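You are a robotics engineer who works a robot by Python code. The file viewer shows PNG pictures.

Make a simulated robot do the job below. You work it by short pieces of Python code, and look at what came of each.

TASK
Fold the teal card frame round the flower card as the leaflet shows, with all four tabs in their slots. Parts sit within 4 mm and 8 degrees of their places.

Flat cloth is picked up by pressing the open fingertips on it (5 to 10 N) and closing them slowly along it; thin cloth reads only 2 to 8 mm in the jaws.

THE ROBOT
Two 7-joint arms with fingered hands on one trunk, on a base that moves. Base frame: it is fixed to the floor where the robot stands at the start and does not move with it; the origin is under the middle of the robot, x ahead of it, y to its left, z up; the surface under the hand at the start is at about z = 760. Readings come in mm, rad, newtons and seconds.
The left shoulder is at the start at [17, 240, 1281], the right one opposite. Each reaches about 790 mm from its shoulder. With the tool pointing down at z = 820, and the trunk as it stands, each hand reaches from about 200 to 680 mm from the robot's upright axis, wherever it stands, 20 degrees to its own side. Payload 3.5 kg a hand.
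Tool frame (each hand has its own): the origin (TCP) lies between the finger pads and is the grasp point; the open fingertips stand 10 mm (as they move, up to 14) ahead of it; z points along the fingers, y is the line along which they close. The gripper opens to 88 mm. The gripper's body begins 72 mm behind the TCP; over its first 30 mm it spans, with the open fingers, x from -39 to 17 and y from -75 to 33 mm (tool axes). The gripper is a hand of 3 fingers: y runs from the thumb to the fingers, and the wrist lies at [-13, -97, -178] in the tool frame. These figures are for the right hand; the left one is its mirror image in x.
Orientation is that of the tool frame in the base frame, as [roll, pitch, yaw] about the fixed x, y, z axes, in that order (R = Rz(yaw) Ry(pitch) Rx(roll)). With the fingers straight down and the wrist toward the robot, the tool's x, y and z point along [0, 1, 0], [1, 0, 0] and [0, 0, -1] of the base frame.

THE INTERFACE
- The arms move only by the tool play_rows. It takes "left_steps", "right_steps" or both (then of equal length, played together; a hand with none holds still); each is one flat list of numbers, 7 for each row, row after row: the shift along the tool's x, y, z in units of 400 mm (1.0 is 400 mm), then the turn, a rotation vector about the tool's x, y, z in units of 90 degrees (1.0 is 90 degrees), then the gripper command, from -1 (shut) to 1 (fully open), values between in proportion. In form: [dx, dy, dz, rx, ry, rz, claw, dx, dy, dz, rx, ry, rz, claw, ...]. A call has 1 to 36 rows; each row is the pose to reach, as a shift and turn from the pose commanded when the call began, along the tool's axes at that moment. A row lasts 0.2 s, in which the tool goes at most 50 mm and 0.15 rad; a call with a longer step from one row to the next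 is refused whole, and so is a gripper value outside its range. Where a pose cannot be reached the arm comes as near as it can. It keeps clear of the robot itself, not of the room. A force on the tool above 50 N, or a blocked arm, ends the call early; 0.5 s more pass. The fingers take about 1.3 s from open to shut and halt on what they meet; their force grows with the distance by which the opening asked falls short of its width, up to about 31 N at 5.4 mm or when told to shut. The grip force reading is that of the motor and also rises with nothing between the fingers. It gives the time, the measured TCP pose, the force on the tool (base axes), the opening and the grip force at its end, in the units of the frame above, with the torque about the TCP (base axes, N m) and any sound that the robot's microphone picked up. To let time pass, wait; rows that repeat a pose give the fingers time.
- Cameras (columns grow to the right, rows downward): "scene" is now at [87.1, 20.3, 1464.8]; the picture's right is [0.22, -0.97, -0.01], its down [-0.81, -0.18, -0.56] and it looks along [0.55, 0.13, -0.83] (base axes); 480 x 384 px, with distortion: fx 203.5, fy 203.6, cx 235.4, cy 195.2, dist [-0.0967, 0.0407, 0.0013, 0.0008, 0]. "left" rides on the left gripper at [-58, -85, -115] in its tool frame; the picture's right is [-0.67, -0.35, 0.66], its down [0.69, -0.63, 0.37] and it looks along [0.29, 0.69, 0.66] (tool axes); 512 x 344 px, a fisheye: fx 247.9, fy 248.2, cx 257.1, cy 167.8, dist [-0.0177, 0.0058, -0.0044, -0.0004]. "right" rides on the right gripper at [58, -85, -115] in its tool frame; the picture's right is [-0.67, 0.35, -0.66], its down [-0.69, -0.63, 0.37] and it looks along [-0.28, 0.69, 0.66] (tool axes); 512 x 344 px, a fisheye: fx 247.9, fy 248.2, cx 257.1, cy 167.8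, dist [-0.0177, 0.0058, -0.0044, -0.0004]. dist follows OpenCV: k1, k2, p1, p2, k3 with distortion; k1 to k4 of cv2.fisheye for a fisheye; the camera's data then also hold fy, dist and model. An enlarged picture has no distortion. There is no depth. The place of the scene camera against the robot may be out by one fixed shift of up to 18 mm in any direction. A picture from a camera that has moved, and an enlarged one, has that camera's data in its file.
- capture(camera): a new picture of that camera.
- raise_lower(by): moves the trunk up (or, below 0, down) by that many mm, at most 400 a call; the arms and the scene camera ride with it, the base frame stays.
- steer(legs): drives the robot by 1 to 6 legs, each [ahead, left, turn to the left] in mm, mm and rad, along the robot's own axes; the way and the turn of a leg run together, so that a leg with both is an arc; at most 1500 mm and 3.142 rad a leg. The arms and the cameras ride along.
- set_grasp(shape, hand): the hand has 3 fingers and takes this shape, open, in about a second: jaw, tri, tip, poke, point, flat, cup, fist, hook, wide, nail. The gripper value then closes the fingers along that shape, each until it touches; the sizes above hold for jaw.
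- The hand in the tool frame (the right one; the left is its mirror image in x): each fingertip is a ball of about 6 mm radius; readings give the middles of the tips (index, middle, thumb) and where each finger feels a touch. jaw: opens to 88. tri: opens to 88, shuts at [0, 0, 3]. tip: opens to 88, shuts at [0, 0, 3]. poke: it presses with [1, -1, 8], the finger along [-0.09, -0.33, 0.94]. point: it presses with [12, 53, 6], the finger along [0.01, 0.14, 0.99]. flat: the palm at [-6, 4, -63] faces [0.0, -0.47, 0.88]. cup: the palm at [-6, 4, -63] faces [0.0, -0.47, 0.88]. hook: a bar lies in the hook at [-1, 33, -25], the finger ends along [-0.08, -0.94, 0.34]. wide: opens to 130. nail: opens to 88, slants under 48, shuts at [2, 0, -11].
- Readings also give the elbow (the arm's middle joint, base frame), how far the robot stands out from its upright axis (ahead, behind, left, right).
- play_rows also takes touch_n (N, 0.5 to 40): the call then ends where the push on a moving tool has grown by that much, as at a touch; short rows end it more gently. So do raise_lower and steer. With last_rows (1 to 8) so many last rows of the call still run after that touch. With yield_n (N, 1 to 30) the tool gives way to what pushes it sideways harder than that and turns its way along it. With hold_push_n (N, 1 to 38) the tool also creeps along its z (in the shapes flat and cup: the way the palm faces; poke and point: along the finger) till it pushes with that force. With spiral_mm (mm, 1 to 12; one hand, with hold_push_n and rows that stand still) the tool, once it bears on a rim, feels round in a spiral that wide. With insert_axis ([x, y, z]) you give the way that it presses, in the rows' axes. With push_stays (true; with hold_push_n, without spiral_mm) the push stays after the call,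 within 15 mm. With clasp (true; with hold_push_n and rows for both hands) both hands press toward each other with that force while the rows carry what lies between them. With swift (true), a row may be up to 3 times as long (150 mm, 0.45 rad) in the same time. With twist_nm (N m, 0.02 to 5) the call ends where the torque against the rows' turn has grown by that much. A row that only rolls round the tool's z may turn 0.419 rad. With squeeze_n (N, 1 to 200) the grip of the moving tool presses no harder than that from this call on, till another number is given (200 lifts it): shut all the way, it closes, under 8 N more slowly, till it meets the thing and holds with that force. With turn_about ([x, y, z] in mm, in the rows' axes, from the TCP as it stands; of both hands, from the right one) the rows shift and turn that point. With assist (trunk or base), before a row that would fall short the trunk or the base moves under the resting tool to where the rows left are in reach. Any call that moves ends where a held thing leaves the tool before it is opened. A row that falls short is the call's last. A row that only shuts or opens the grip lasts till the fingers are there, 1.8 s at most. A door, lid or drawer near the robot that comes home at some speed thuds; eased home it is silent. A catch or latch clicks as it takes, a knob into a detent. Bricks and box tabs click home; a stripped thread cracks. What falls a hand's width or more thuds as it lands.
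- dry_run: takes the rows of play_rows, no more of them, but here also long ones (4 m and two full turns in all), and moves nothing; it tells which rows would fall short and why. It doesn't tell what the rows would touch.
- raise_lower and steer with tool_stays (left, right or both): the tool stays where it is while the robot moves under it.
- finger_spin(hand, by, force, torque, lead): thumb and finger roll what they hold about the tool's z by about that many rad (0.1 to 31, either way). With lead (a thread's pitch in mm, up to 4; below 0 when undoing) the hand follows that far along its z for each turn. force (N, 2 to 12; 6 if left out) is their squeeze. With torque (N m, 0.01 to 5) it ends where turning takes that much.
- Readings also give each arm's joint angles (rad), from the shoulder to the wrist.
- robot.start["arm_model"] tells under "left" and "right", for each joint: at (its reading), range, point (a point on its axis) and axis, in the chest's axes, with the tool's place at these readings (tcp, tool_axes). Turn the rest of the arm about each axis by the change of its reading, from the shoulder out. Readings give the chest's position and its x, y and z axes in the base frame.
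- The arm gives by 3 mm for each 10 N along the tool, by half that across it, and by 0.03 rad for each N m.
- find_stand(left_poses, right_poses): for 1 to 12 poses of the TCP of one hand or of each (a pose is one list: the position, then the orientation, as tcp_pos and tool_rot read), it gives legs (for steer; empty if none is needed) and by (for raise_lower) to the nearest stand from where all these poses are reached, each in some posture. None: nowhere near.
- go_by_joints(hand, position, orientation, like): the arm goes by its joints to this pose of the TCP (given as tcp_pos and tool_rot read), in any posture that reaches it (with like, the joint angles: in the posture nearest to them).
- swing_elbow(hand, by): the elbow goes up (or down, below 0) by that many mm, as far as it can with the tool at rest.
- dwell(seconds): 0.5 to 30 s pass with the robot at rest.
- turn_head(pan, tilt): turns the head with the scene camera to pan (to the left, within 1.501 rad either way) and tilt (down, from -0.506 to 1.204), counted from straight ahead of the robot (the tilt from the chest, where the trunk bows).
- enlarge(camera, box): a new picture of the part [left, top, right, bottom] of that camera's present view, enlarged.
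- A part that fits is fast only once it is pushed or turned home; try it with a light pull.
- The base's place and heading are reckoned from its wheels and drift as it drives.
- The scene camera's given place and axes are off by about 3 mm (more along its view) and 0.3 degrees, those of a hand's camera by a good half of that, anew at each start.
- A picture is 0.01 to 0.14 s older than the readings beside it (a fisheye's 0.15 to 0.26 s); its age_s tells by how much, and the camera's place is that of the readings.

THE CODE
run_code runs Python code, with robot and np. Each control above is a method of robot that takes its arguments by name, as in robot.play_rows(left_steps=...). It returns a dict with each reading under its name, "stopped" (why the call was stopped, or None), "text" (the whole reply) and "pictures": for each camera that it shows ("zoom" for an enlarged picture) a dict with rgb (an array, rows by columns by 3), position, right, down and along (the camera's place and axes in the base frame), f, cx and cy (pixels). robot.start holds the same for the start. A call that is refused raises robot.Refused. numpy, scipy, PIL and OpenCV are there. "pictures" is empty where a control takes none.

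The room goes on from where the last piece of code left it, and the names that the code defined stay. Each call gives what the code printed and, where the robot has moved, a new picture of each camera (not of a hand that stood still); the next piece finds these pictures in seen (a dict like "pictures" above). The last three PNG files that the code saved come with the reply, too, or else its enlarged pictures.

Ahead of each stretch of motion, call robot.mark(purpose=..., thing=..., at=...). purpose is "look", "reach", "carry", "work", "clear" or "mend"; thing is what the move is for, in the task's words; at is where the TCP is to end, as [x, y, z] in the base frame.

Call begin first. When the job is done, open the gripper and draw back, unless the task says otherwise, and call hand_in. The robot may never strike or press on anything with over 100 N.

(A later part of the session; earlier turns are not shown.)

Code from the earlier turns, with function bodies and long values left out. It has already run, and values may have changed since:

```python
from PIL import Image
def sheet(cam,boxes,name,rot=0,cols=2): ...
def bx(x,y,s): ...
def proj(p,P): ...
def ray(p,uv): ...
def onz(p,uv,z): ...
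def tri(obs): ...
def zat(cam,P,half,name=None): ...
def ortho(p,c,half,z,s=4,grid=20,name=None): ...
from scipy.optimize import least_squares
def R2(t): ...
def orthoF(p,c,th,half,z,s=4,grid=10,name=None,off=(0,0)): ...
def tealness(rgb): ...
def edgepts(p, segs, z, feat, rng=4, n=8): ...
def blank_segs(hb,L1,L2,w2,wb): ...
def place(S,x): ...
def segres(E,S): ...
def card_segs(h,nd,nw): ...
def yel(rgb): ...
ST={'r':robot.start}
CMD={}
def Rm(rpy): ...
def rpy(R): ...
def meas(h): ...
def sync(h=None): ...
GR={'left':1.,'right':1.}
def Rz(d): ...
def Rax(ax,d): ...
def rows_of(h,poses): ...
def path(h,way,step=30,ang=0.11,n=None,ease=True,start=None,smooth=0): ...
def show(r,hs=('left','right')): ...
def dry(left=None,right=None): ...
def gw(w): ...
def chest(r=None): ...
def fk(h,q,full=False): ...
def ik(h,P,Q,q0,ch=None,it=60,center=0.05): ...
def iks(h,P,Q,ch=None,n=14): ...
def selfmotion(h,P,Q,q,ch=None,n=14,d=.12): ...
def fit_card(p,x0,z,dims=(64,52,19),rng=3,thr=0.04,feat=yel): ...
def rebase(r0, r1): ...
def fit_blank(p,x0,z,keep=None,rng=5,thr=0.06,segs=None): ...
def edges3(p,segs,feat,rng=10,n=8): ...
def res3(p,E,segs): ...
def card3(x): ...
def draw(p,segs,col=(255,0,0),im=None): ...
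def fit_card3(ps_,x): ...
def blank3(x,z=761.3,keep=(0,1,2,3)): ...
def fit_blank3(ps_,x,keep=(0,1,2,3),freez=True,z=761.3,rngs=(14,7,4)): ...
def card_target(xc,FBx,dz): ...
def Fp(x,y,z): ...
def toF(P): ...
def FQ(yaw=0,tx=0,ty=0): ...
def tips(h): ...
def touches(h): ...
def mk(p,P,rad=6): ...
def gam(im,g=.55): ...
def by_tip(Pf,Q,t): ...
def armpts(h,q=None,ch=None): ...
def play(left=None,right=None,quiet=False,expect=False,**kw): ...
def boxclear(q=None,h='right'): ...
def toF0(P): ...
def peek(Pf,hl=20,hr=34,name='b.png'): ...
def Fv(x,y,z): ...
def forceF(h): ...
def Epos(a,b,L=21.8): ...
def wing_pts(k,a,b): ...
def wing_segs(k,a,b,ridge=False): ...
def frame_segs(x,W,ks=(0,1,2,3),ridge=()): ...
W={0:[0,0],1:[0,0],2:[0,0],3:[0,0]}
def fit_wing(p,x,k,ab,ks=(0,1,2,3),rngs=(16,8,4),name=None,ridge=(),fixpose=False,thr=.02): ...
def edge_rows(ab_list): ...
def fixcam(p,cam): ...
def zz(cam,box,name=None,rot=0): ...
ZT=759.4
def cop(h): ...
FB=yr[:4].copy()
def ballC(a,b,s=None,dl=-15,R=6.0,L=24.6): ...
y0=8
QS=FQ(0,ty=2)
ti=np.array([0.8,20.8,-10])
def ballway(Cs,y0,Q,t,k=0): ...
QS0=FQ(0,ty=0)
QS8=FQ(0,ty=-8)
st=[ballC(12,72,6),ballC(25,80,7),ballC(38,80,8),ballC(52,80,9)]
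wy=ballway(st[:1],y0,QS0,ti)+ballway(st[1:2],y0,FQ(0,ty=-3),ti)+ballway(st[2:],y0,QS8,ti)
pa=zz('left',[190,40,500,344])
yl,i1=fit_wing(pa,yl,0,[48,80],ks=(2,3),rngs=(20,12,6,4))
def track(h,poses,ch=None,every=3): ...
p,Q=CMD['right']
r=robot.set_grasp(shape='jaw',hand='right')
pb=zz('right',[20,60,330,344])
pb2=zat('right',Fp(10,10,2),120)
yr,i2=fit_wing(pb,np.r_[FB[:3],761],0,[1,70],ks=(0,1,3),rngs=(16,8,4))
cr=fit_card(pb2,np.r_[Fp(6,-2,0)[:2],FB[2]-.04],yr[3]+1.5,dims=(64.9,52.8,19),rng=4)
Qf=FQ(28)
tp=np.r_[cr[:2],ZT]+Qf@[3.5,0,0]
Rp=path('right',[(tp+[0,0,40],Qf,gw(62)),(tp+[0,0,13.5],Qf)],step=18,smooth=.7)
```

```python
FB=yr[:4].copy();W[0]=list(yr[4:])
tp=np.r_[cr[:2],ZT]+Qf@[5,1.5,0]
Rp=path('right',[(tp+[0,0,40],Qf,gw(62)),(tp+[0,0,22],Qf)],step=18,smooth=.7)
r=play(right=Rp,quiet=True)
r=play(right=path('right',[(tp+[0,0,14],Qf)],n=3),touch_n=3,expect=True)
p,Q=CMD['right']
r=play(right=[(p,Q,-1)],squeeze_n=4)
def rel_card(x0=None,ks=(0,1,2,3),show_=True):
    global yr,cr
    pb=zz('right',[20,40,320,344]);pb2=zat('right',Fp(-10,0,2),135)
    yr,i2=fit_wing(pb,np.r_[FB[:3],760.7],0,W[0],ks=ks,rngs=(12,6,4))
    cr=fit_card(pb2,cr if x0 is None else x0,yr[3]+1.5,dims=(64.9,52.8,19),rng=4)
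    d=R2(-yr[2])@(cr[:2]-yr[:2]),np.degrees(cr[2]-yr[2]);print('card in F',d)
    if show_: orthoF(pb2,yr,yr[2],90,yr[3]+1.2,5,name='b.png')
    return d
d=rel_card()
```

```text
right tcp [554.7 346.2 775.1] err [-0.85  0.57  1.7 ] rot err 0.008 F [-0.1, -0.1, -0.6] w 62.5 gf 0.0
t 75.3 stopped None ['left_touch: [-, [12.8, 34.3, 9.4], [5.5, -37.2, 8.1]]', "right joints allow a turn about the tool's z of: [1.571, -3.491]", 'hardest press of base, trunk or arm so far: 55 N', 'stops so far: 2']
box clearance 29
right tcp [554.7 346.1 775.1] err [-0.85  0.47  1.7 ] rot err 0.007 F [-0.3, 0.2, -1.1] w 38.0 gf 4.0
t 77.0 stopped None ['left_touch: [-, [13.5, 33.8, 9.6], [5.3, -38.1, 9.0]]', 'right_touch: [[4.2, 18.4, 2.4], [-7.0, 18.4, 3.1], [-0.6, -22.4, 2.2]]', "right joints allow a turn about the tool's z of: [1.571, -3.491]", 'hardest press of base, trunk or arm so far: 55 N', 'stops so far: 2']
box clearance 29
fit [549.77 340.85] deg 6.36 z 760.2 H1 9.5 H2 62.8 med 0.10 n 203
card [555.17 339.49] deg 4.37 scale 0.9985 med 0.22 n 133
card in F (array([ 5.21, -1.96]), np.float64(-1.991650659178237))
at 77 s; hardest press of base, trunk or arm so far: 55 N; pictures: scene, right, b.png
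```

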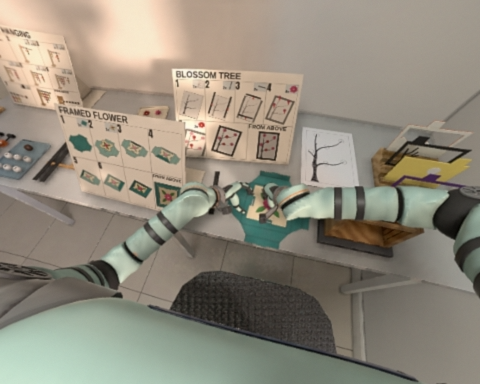

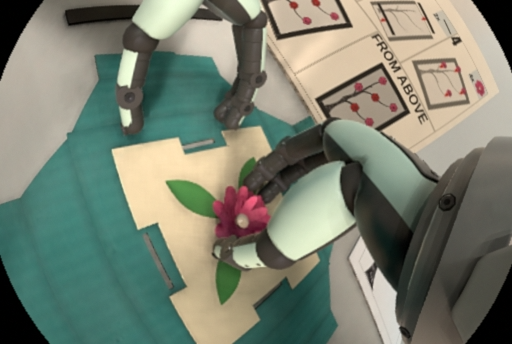

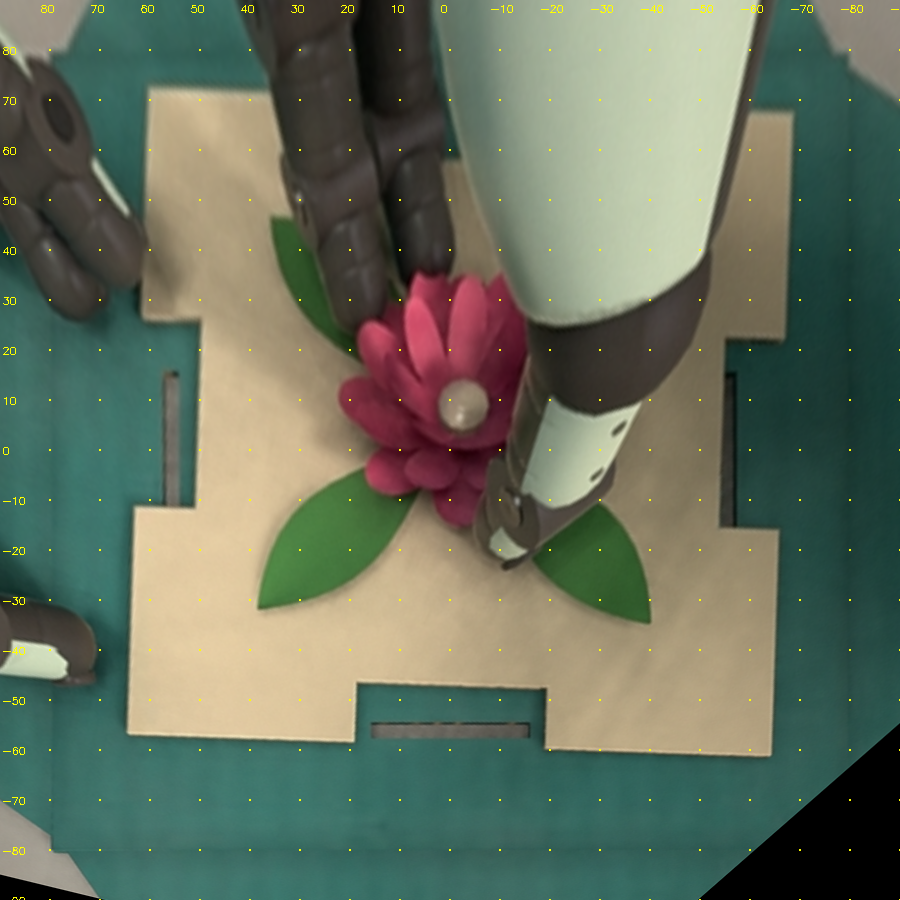

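```python
def shift_card(d,lift=0.0):
    p,Q=CMD['right'];pm=meas('right')[0];c=np.r_[cr[:2],pm[2]]
    Rr=Rz(-d[1]);pn=c+Rr@(pm-c)-Fv(d[0][0],d[0][1],0)+(p-pm)
    return play(right=path('right',[(pn,Rr@Q)],n=4)+[(pn,Rr@Q,GR['right'])])
r=shift_card(d)
d=rel_card(np.r_[FB[:3]])
```

```text
right tcp [549.8 346.1 774.3] err [-0.13 -0.87  0.9 ] rot err 0.003 F [0.4, 0.0, 1.8] w 36.4 gf 4.0
t 78.2 stopped None ['left_touch: [-, [13.2, 33.8, 10.1], [5.0, -38.3, 8.9]]', 'right_touch: [[3.0, 17.7, 2.1], [-8.1, 19.2, 3.6], [-1.4, -23.9, 3.2]]', "right joints allow a turn about the tool's z of: [1.571, -3.491]", 'hardest press of base, trunk or arm so far: 55 N', 'stops so far: 2']
box clearance 28
fit [549.45 341.52] deg 6.57 z 761.9 H1 9.9 H2 65.4 med 0.15 n 205
card [549.45 340.28] deg 6.67 scale 0.9967 med 0.33 n 134
card in F (array([-0.14, -1.24]), np.float64(0.09615351183899508))
at 78 s; hardest press of base, trunk or arm so far: 55 N; pictures: scene, right, left, b.png
```

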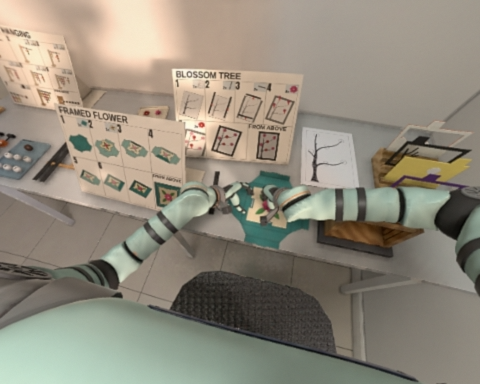

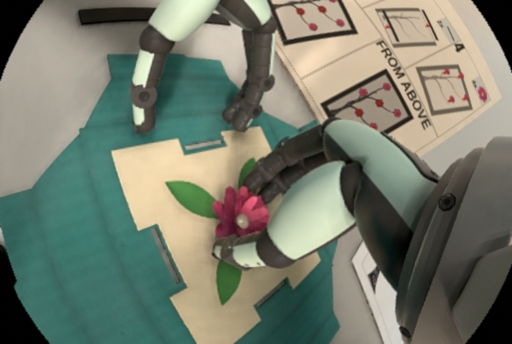

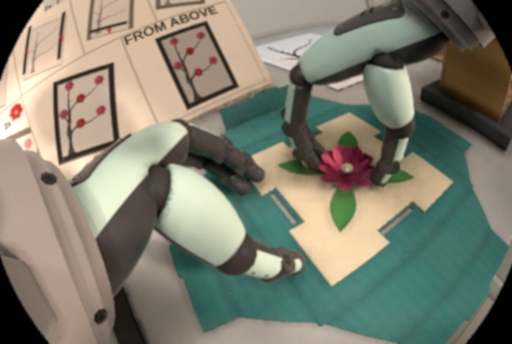

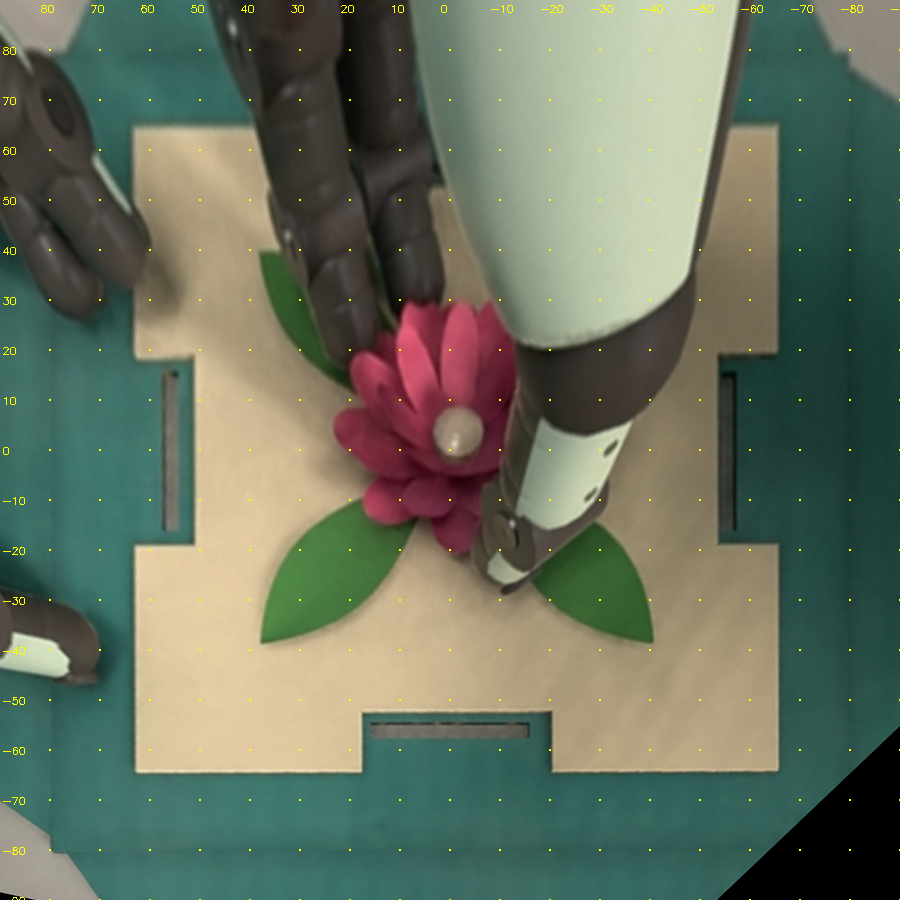

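```python
p,Q=CMD['right']
r=play(right=[(p+Fv(0,.7,.2),Q,-1),(p+Fv(0,1.4,.4),Q,-1)],quiet=True)
d=rel_card(np.r_[FB[:3]],show_=False)
p,Q=CMD['right']
robot.mark(purpose='clear',thing='flower card',at=[float(v) for v in p+[0,0,28]])
r=play(right=[(p+[0,0,.5],Q,gw(56))],quiet=True)
r=play(right=path('right',[(p+[0,0,28],Q)],n=3))
d=rel_card(np.r_[FB[:3]])
```

```text
fit [551.41 340.98] deg 6.52 z 762.1 H1 10.7 H2 75.4 med 0.15 n 210
card [550.82 340.7 ] deg 6.86 scale 0.9961 med 0.22 n 136
card in F (array([-0.61, -0.22]), np.float64(0.3391628928141473))
right tcp [550.2 347.9 803.1] err [ 0.43 -0.47  1.3 ] rot err 0.005 F [-0.1, 0.7, -1.7] w 58.7 gf 0.0
t 81.3 stopped None ['left_touch: [-, [13.4, 33.9, 10.0], [4.5, -38.2, 9.8]]', "right joints allow a turn about the tool's z of: [1.571, -0.873]", 'hardest press of base, trunk or arm so far: 55 N', 'stops so far: 2']
box clearance 52
fit [551.12 341.45] deg 6.48 z 761.9 H1 10.4 H2 143.1 med 0.14 n 191
card [550.72 341.71] deg 6.69 scale 0.9984 med 0.22 n 143
card in F (array([-0.37,  0.31]), np.float64(0.20640996046951204))
at 81 s; hardest press of base, trunk or arm so far: 55 N; pictures: scene, right, b.png
```

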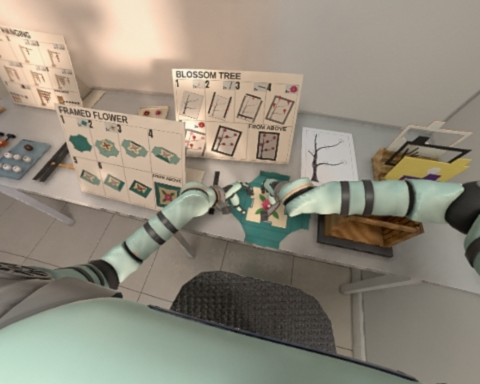

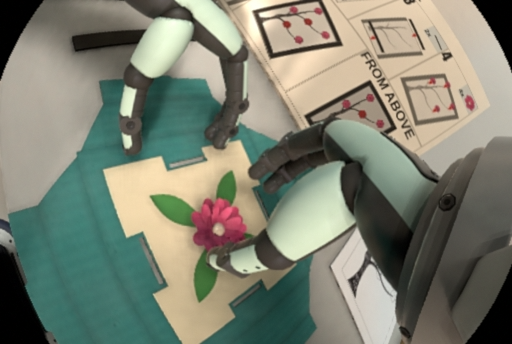

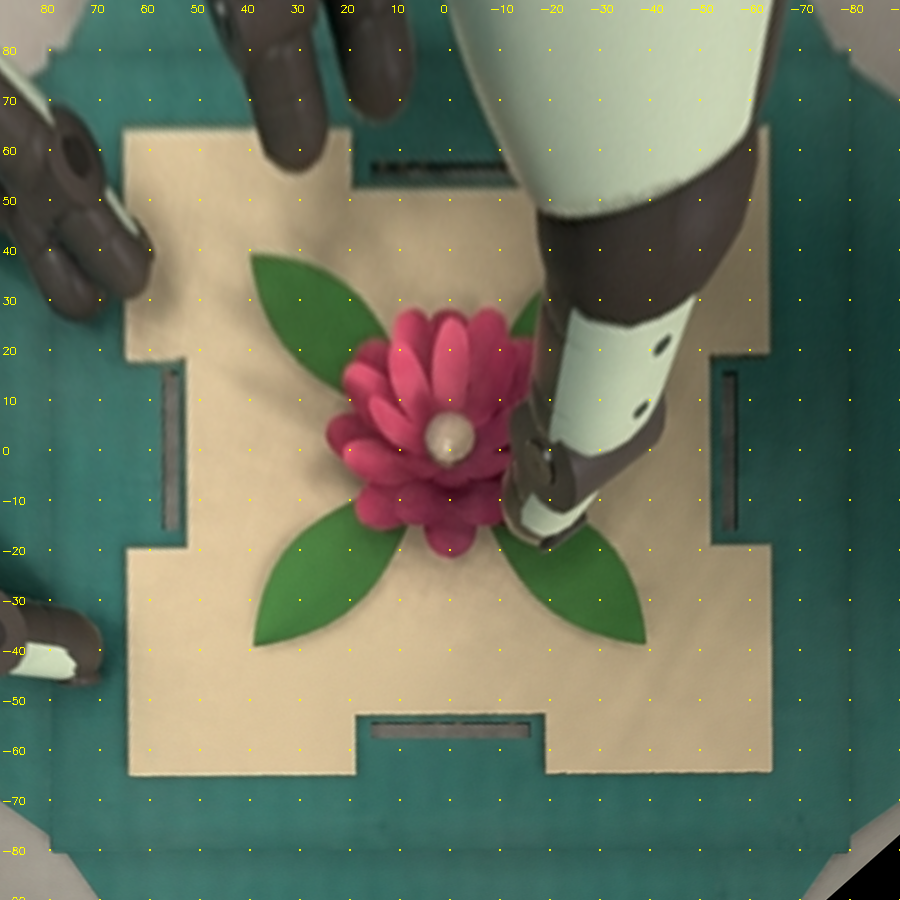

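```python
FB=np.r_[551.0,341.2,np.radians(6.45),760.7]
tj=np.array([-2,28,3.]);y0=2;g44=gw(44)
QJ=FQ(0,ty=6)
robot.mark(purpose='reach',thing='far wing of the teal card frame',at=[float(v) for v in by_tip((128,y0,14),QJ,tj)])
wy=[(by_tip((80,y0,52),FQ(8,ty=3),tj),FQ(8,ty=3),g44)]+ballway([(131,46),(130,13.5)],y0,QJ,tj)
r=play(right=path('right',wy,step=18,smooth=.7))
print(tips('right'),r['right_fingertips'])
robot.mark(purpose='work',thing='far wing of the teal card frame',at=[float(v) for v in by_tip((90,y0,27),QJ,tj)])
st=[ballC(9.5,72,7),ballC(24,78,8),ballC(38,78,9),ballC(52,78,10)];print(np.array(st))
wy=ballway(st[:2],y0,QJ,tj)+ballway(st[2:3],y0,FQ(0,ty=2),tj)+ballway(st[3:],y0,FQ(0,ty=-2),tj)
r=play(right=path('right',wy,step=4,ease=False),touch_n=5.5,expect=True)
print(tips('right'),touches('right'),forceF('right'),forceF('left'),'cop',cop('left'))
A=peek((95,10,25),50,90)
```

```text
right tcp [651.4 358.3 780.6] err [-0.97  1.61  1.79] rot err 0.007 F [-0.2, 0.0, -0.3] w 44.1 gf 0.0
t 83.8 stopped None ['left_touch: [-, [11.9, 34.4, 10.5], [4.4, -37.5, 8.3]]', "right joints allow a turn about the tool's z of: [1.047, -0.698]", 'hardest press of base, trunk or arm so far: 55 N', 'stops so far: 2']
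box clearance 58
[[128.77  10.78  14.46]
 [128.52  -3.92  15.75]
 [ 72.8    6.17  20.8 ]] [[5.2, 27.6, 4.0], [-9.5, 27.3, 2.7], [0.3, -28.7, 3.3]]
[[121.34  12.23]
 [116.08  23.77]
 [108.98  32.71]
 [ 99.72  39.53]]
right tcp [621.3 351.8 801. ] err [-0.43 -1.42  0.04] rot err 0.009 F [0.9, 0.1, 0.2] w 43.7 gf 0.0
t 86.5 stopped None ['left_touch: [-, [13.3, 34.8, 10.3], [5.2, -36.3, 9.2]]', 'right_touch: [[4.8, 27.4, 8.9], [-12.9, 27.4, 9.8], -]', "right joints allow a turn about the tool's z of: [0.873, -1.047]", 'hardest press of base, trunk or arm so far: 55 N', 'stops so far: 2']
box clearance 59
[[98.96  6.54 39.88]
 [98.4  -6.96 40.08]
 [42.51  3.02 37.08]] [[ 98.82   7.33  33.87]
 [ 98.79 -10.38  33.  ]] (array([ 0.91, -0.  ]), 0.2) (array([-1.01,  0.82]), 5.4) cop [13.4  74.86  1.3 ]
at 87 s; hardest press of base, trunk or arm so far: 55 N; pictures: scene, right, b.png
```

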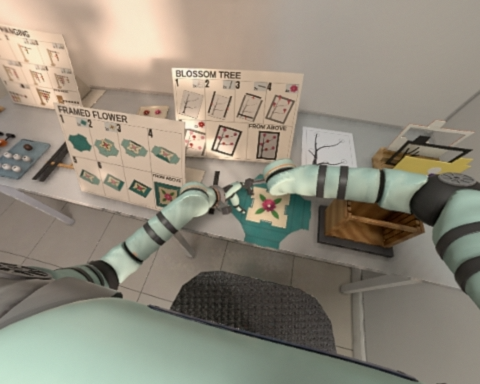

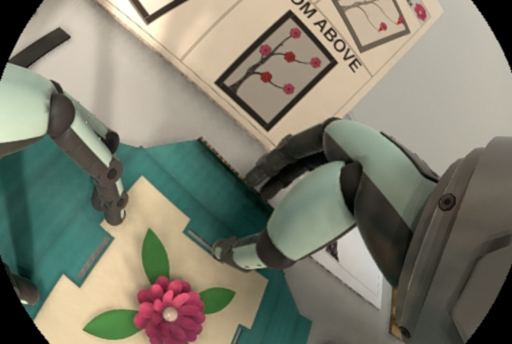

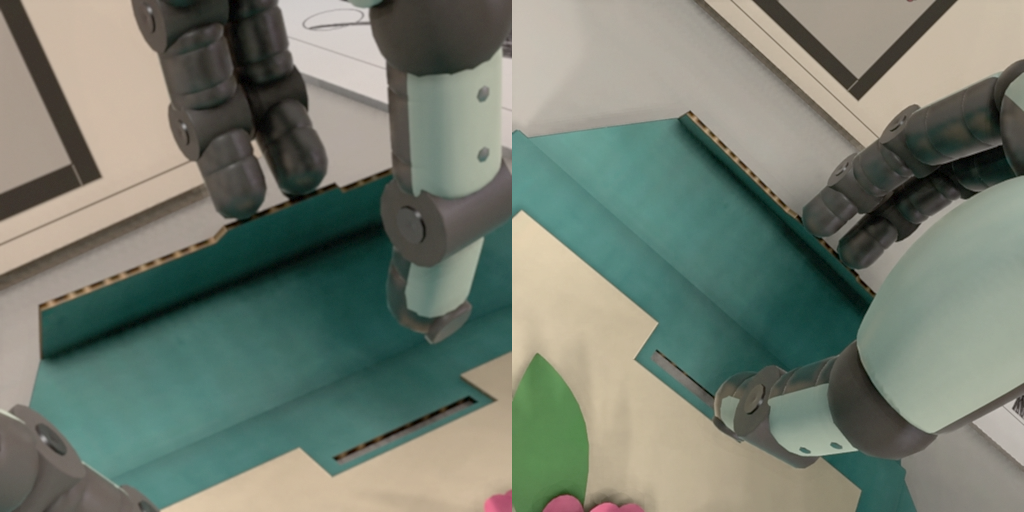

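```python
r=robot.dwell(seconds=1.0);ST['r']=r
for h in ['left','right']: print(h,R2(-FB[2])@np.array(r[h+'_mean force'][:2]),r[h+'_mean force'][2],r[h+'_ft_torque'])
def xz_on(p,uv,yF,k=0):
    # point on the plane v=yF of wing k: returns (u,z)
    d=ray(p,uv)[0];n=Fv(*(R2(k*np.pi/2)@[0,1]),0);t=((Fp(0,0,0)+n*yF-p['position'])@n)/(d@n);q=toF(p['position']+d*t)
    return np.array([(R2(-k*np.pi/2)@q[:2])[0],q[2]])
print('right cam: H1c',xz_on(A[1],[520-512,131],77.5),'knee',xz_on(A[1],[678-512,119],53.3),'edge',xz_on(A[1],[691-512,112],53.3))
print('left cam: knee',xz_on(A[0],[42,357],53.3),'edge',xz_on(A[0],[40,305],53.3))
pb=zat('right',Fp(70,30,10),125)
yr,i2=fit_wing(pb,np.r_[FB[:3],760.7],0,[21,100],ks=(0,1),rngs=(16,8,4))
Image.fromarray(i2).save('a.png')
```

```text
left [-0.08 -0.06] 5.95 [0.04, -0.25, 0.0]
right [ 0.71 -0.2 ] 0.37 [0.01, 0.0, 0.01]
right cam: H1c [68.28 18.51] knee [103.19  21.67] edge [89.33 41.36]
left cam: knee [114.11  15.2 ] edge [102.53  32.69]
fit [555.91 342.12] deg 6.01 z 750.6 H1 17.4 H2 80.8 med 0.12 n 42
at 88 s; hardest press of base, trunk or arm so far: 55 N; pictures: scene, a.png
```

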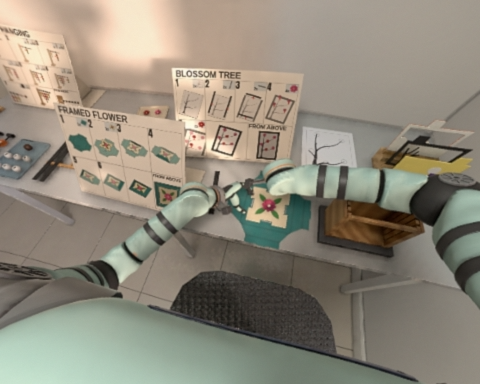

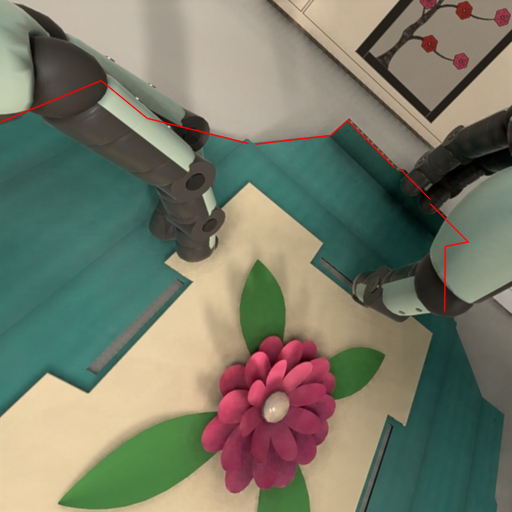

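```python
tj=np.array([-2,27.6,3.2]);y0=4
Q18=FQ(0,ty=18)
st=[ballC(10,96,7),ballC(22,103,7),ballC(34,103,7),ballC(46,103,7),ballC(56,103,7)];print(np.array(st))
wy=ballway([(112,39),(123,26),(122,14.5)],y0,Q18,tj)
r=play(right=path('right',wy,step=9,smooth=.5),quiet=True)
print(tips('right'),touches('right'))
wy=ballway(st[:2],y0,Q18,tj)+ballway(st[2:3],y0,FQ(0,ty=10),tj)+ballway(st[3:4],y0,FQ(0,ty=2),tj)+ballway(st[4:],y0,FQ(0,ty=-5),tj)
r=play(right=path('right',wy,step=4,ease=False),touch_n=5.5,expect=True)
print(tips('right'),touches('right'),forceF('right'),forceF('left'),'cop',cop('left'))
A=peek((95,10,25),50,90)
```

```text
[[118.14  15.15]
 [113.14  23.01]
 [107.77  29.41]
 [101.18  34.56]
 [ 94.97  37.72]]
[[122.15  10.23  17.32]
 [122.72  -3.27  16.93]
 [ 68.04   5.48  34.  ]] [[134.43  -3.9   16.44]]
right tcp [617.2 354.2 798.9] err [ 0.1  -0.51  1.  ] rot err 0.007 F [-0.3, -0.9, -0.9] w 44.4 gf 0.1
t 92.1 stopped None ['left_touch: [-, [12.9, 34.0, 9.8], [4.5, -37.8, 8.6]]', "right joints allow a turn about the tool's z of: [1.222, -2.618]", 'hardest press of base, trunk or arm so far: 55 N', 'stops so far: 2']
box clearance 52
[[95.28 10.61 39.42]
 [95.39 -4.59 38.93]
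 [38.98  5.85 33.53]] [] (array([-0.4 , -0.86]), -0.9) (array([0.72, 1.03]), 8.1) cop [-6.61 72.48  1.3 ]
at 92 s; hardest press of base, trunk or arm so far: 55 N; pictures: scene, right, b.png
```

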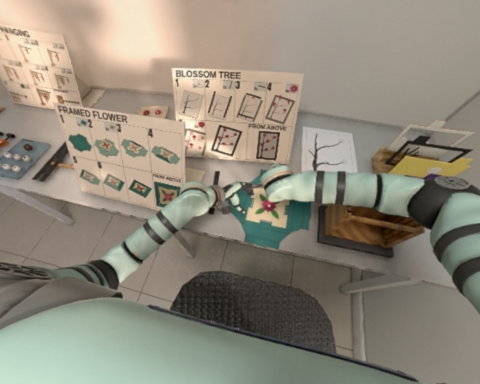

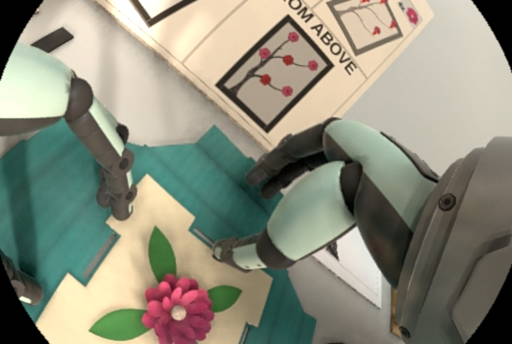

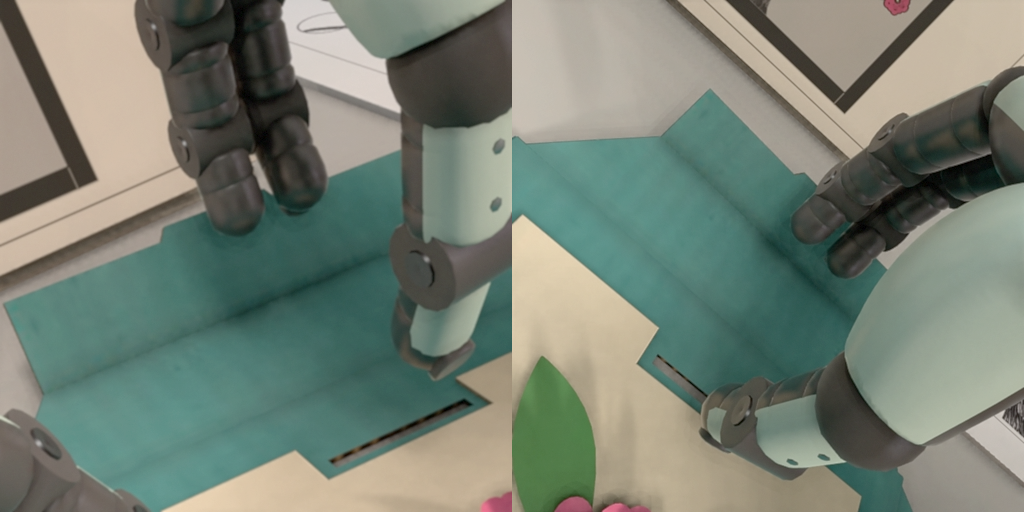

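```python
def fit2(k,ab,name='a.png',ridge=(),rngs=(20,10,5),Pf=None,hl=60,hr=110,cams=('left','right')):
    # wing angles only; each camera uses the blank pose that it measured itself
    out={};ims=[]
    Pf=Pf if Pf is not None else (*(R2(k*np.pi/2)@[95,15]),15)
    for cam,x,h in (('left',POSE['left'],hl),('right',POSE['right'],hr)):
        if cam not in cams: continue
        p=zat(cam,Fp(*Pf),h);y=np.array(ab,float)
        sg=lambda y: frame_segs(x,{k:y},(k,),ridge)
        for rng in rngs:
            E=edges3(p,sg(y),tealness(p['rgb']),rng);E=E[E[:,3]>.02]
            so=least_squares(lambda v: np.r_[res3(p,E,sg(v)),(v-np.array(ab))*.004],y,loss='cauchy',f_scale=.4);y=so.x
        print(cam,'H1 %.1f H2 %.1f med %.2f n %d'%(y[0],y[1],np.median(np.abs(so.fun[:-2])),len(E)));out[cam]=y;ims.append(draw(p,sg(y),im=gam(p['rgb'],.75)))
    Image.fromarray(np.hstack(ims)).save(name);return out
pa=zz('left',[190,60,500,344])
yl,i1=fit_wing(pa,np.r_[yl[:4]],0,[5,45],ks=(0,2,3),rngs=(20,12,6,4))
pb=zat('right',Fp(70,30,10),125)
yr,i2=fit_wing(pb,np.r_[FB[:3],760.7],0,yl[4:],ks=(0,1,3),rngs=(16,8,4))
Image.fromarray(np.hstack([i1,i2])).save('b.png')
POSE={'left':yl[:4].copy(),'right':yr[:4].copy()}
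o=fit2(0,yr[4:])
```

```text
fit [550.17 342.9 ] deg 6.22 z 762.5 H1 4.3 H2 65.8 med 0.13 n 159
fit [548.28 341.45] deg 6.22 z 761.0 H1 6.4 H2 58.3 med 0.03 n 65
left H1 7.1 H2 44.7 med 0.18 n 37
right H1 6.2 H2 56.7 med 0.05 n 34
at 92 s; hardest press of base, trunk or arm so far: 55 N; pictures: b.png, a.png
```

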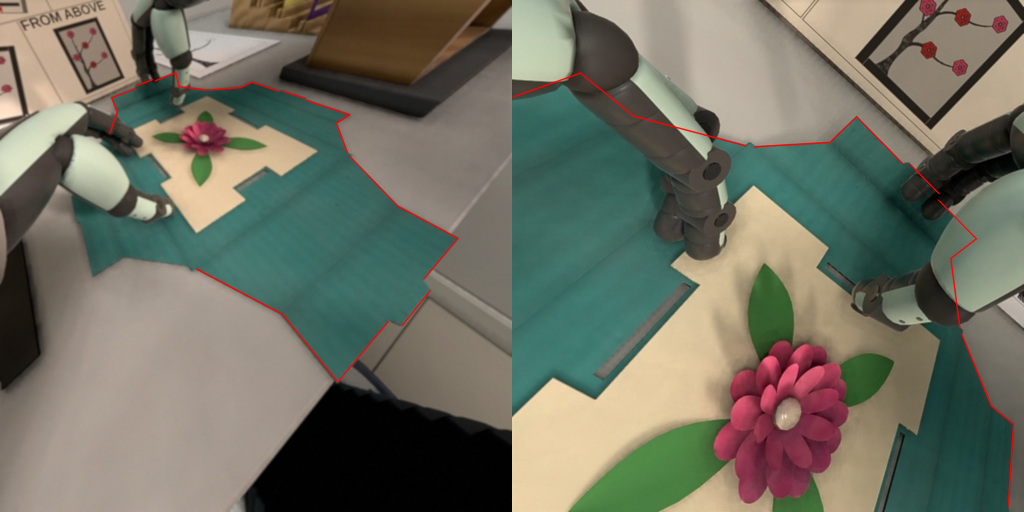

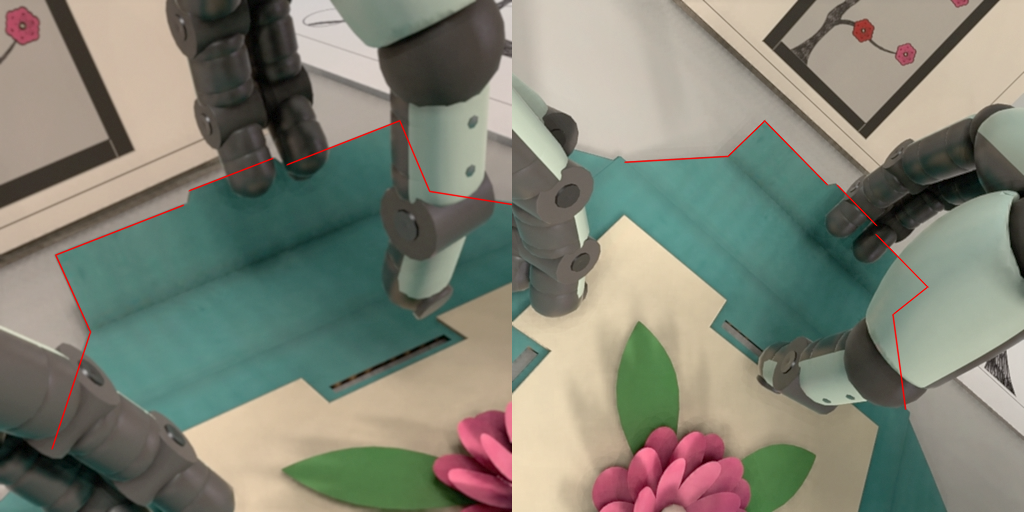

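```python
FB=np.r_[549.5,341.4,np.radians(6.25),760.7]
Q25=FQ(0,ty=25)
robot.mark(purpose='mend',thing='far wing of the teal card frame',at=[float(v) for v in by_tip((130,y0,10.5),Q25,tj)])
wy=ballway([(118,43)],y0,FQ(0,ty=8),tj)+ballway([(141,38),(139,12),(131,10.8)],y0,Q25,tj)
r=play(right=path('right',wy,step=11,smooth=.5))
print(tips('right'),touches('right'))
o=fit2(0,[6,55])
```

```text
right tcp [654.2 357.7 785.6] err [-1.35 -1.35  0.84] rot err 0.006 F [-0.1, 0.3, 0.3] w 44.4 gf 0.1
t 94.6 stopped None ['left_touch: [-, [12.8, 34.2, 10.0], [5.0, -37.5, 9.2]]', "right joints allow a turn about the tool's z of: [0.524, -1.047]", 'hardest press of base, trunk or arm so far: 55 N', 'stops so far: 2']
box clearance 77
[[130.08   9.98  12.09]
 [129.96  -5.22  11.62]
 [ 78.39   5.12  35.18]] []
left H1 7.6 H2 47.3 med 0.12 n 44
right H1 19.9 H2 -33.7 med 0.34 n 38
at 95 s; hardest press of base, trunk or arm so far: 55 N; pictures: scene, right, a.png
```

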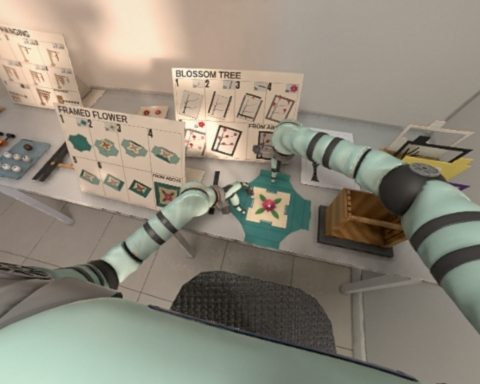

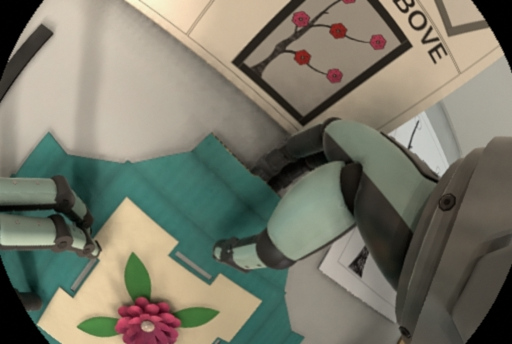

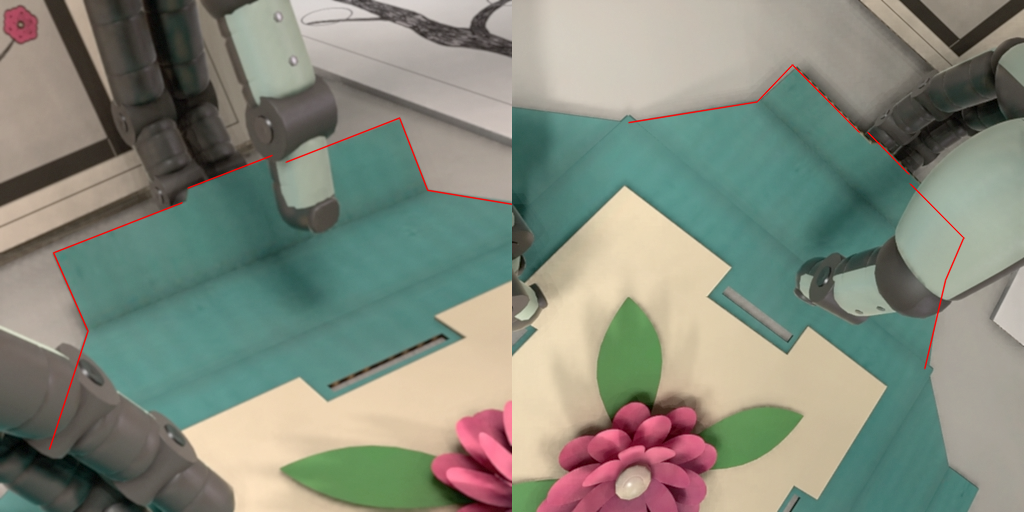

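```python
robot.mark(purpose='work',thing='far wing of the teal card frame',at=[float(v) for v in by_tip((90,y0,27),QJ,tj)])
st=[ballC(6,60,9.5),ballC(14,68,8),ballC(24,70,7),ballC(36,70,7)];print(np.array(st))
wy=ballway(st[:3],y0,Q25,tj)+ballway(st[3:],y0,FQ(0,ty=20),tj)
r=play(right=path('right',wy,step=4,ease=False),touch_n=5.5,expect=True)
print(tips('right'),touches('right'),forceF('right'),forceF('left'),'cop',cop('left'))
o=fit2(0,[33,72])
```

```text
[[123.95  10.2 ]
 [120.88  15.92]
 [117.39  22.01]
 [112.13  29.31]]
right tcp [635.3 356.5 801.6] err [-0.32 -0.37  0.44] rot err 0.003 F [2.1, 0.6, -1.1] w 44.4 gf 0.0
t 96.8 stopped None ['left_touch: [-, [11.9, 32.6, 9.7], [3.8, -37.7, 9.8]]', 'right_touch: [[5.3, 24.3, 6.3], [-9.4, 23.9, 5.9], -]', "right joints allow a turn about the tool's z of: [0.873, -1.571]", 'hardest press of base, trunk or arm so far: 55 N', 'stops so far: 2']
box clearance 85
[[112.26  10.86  30.19]
 [111.83  -3.44  29.9 ]
 [ 58.82   5.99  48.85]] [[107.65  10.97  28.03]
 [107.4   -3.73  28.52]] (array([2.15, 0.37]), -1.1) (array([-0.74,  1.49]), 9.3) cop [-6.97 71.59  1.3 ]
left H1 35.3 H2 75.6 med 0.23 n 44
right H1 39.7 H2 62.0 med 0.22 n 32
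at 97 s; hardest press of base, trunk or arm so far: 55 N; pictures: scene, right, a.png
```

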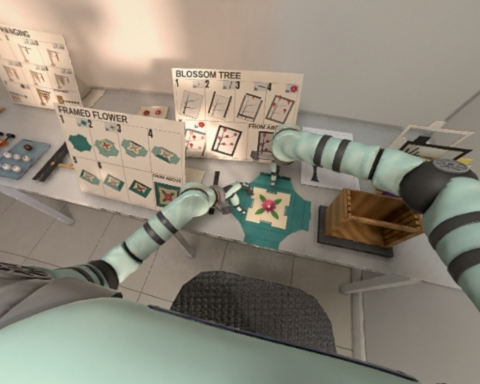

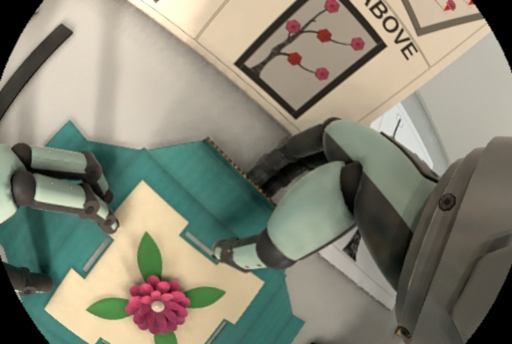

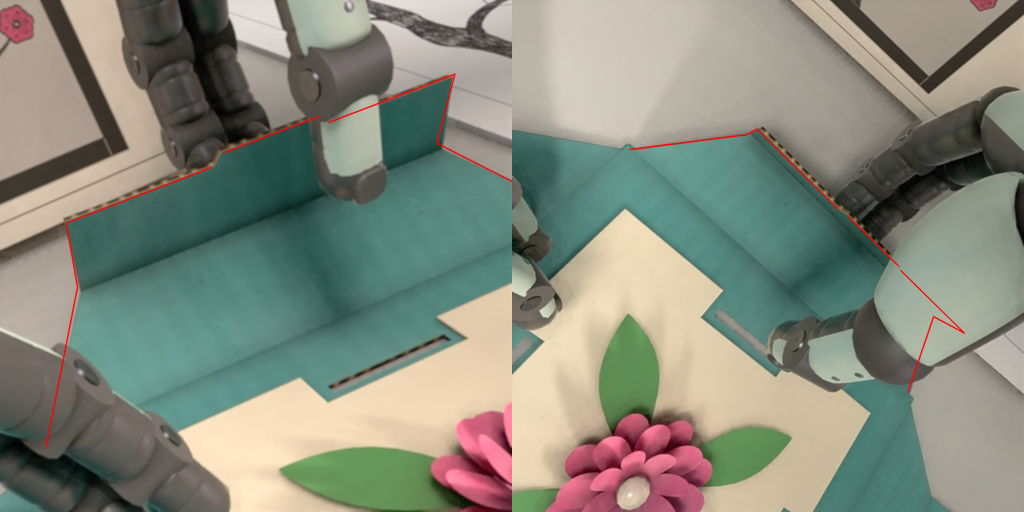

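```python
st=[ballC(49,72,7),ballC(63,74,7)];print(np.array(st))
wy=ballway(st[:1],y0,FQ(0,ty=12),tj)+ballway(st[1:],y0,FQ(0,ty=4),tj)
r=play(right=path('right',wy,step=4,ease=False),touch_n=5.5,expect=True)
print(tips('right'),touches('right'),forceF('right'),forceF('left'),'cop',cop('left'))
o=fit2(0,[60,78],name='b.png')
st=[ballC(56,98,11),ballC(50,118,13),ballC(45,138,13),ballC(42,156,13)];print(np.array(st))
if not r['stopped'] and o['left'][0]>50:
    r=play(right=path('right',ballway(st,y0,FQ(0,ty=4),tj),step=3.5,ease=False),touch_n=5.5,expect=True)
    print(tips('right'),touches('right'),forceF('right'),forceF('left'),'cop',cop('left'))
    o=fit2(0,[40,150],ridge=(0,))
```

```text
[[104.53  35.89]
 [ 94.94  40.76]]
right tcp [615.1 353.6 805.9] err [-0.98 -1.13  0.62] rot err 0.011 F [1.7, -0.5, 0.2] w 43.9 gf 0.0
t 98.5 stopped None ['left_touch: [-, [13.3, 32.9, 10.3], [6.0, -37.6, 8.8]]', 'right_touch: [[4.9, 23.9, 8.0], [-8.1, 27.8, 10.2], -]', "right joints allow a turn about the tool's z of: [0.873, -0.873]", 'hardest press of base, trunk or arm so far: 55 N', 'stops so far: 2']
box clearance 74
[[93.31  9.77 41.34]
 [93.82 -4.33 41.72]
 [37.69  5.51 44.97]] [[89.94  9.69 37.04]
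 [93.59 -3.34 34.62]] (array([ 1.64, -0.68]), 0.2) (array([-0.55,  0.46]), 7.6) cop [ 0.02 75.9   1.3 ]
left H1 71.1 H2 79.7 med 0.29 n 32
right H1 61.3 H2 74.8 med 0.29 n 32
[[92.15 39.8 ]
 [90.65 36.06]
 [90.85 30.79]
 [91.   25.84]]
right tcp [610.9 352.9 791.9] err [-1.26 -1.4   1.54] rot err 0.012 F [1.1, -0.2, 0.4] w 44.3 gf 0.0
t 99.9 stopped None ['left_touch: [-, [11.7, 33.5, 10.3], -]', 'right_touch: [-, [-6.5, 26.4, 8.7], -]', "right joints allow a turn about the tool's z of: [1.047, -0.873]", 'hardest press of base, trunk or arm so far: 55 N', 'stops so far: 2']
box clearance 63
[[89.92  9.42 26.68]
 [89.   -3.87 28.16]
 [33.44  5.27 30.97]] [[88.05 -1.98 22.2 ]] (array([ 1.07, -0.32]), 0.4) (array([-1.72,  0.79]), 6.3) cop [30.77 73.61  1.3 ]
left H1 28.6 H2 142.5 med 0.20 n 26
right H1 13.6 H2 149.1 med 0.49 n 40
at 100 s; hardest press of base, trunk or arm so far: 55 N; pictures: scene, right, b.png, a.png
```

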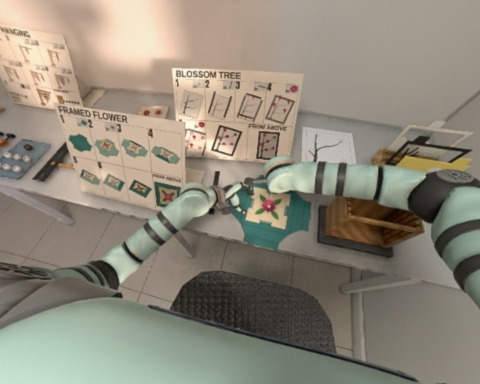

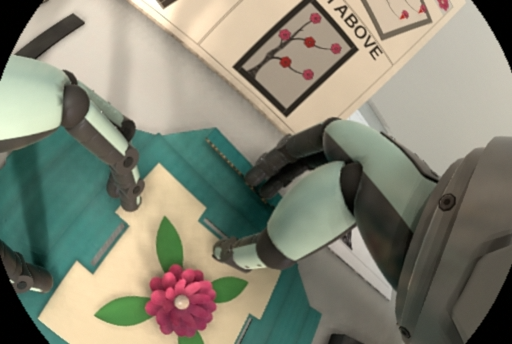

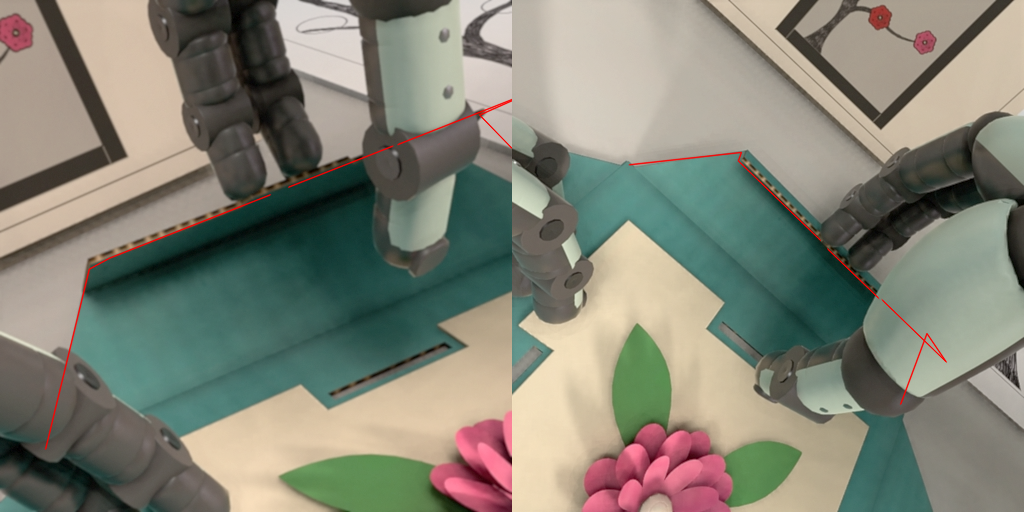

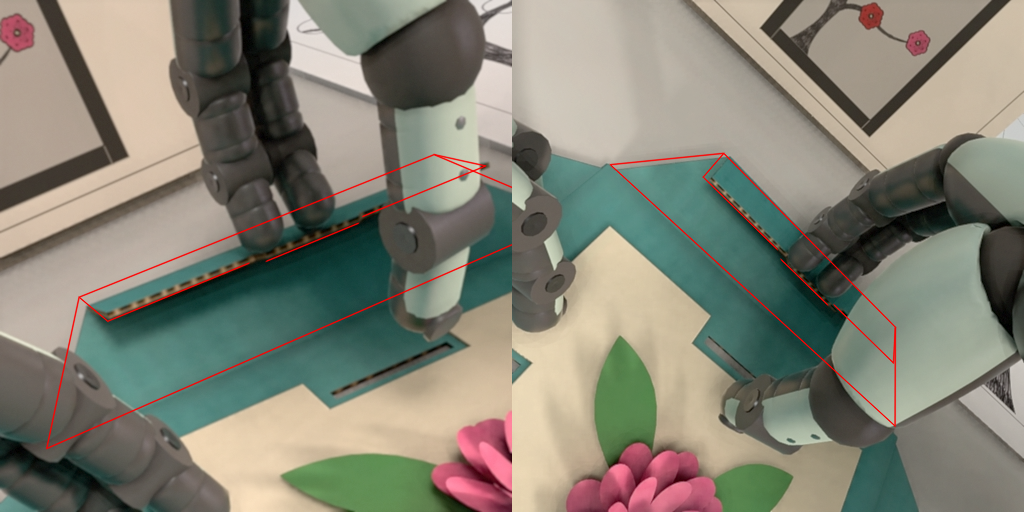

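```python
st=[ballC(18,139,19),ballC(15,144,15.5),ballC(10,155,15)];print(np.array(st))
r=play(right=path('right',ballway(st,y0,FQ(0,ty=4),tj),step=3.5,ease=False),touch_n=6,expect=True)
print(tips('right'),touches('right'),forceF('right'),forceF('left'),'cop',cop('left'))
def over(p,x,k,ab,col=(255,0,0),im=None): return draw(p,frame_segs(x,{k:ab},(k,),(k,)),col,im=gam(p['rgb'],.75) if im is None else im)
A=[zat('left',Fp(95,55,12),26),zat('right',Fp(95,55,12),42),zat('scene',Fp(95,45,12),14)]
Image.fromarray(np.hstack([gam(a['rgb'],.75) for a in A[:2]])).save('a.png')
```

```text
[[ 97.63  24.76]
 [100.95  21.26]
 [100.91  16.89]]
right tcp [620.2 355.4 783.7] err [-1.81  0.02  2.29] rot err 0.011 F [-1.1, -0.9, 3.3] w 43.4 gf 0.0
t 101.4 stopped None ['left_touch: [-, [12.8, 34.6, 9.7], [3.5, -38.3, 10.0]]', 'right_touch: [-, [-6.5, 25.0, 9.3], -]', "right joints allow a turn about the tool's z of: [1.047, -0.873]", 'hardest press of base, trunk or arm so far: 55 N', 'stops so far: 2']
box clearance 58
[[99.43 10.89 18.45]
 [97.27 -3.19 19.31]
 [42.96  6.74 22.8 ]] [[96.12 -0.49 13.47]] (array([-1.19, -0.77]), 3.3) (array([-0.6 ,  0.97]), 6.3) cop [14.95 69.68  1.3 ]
at 101 s; hardest press of base, trunk or arm so far: 55 N; pictures: scene, right, left, a.png
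```

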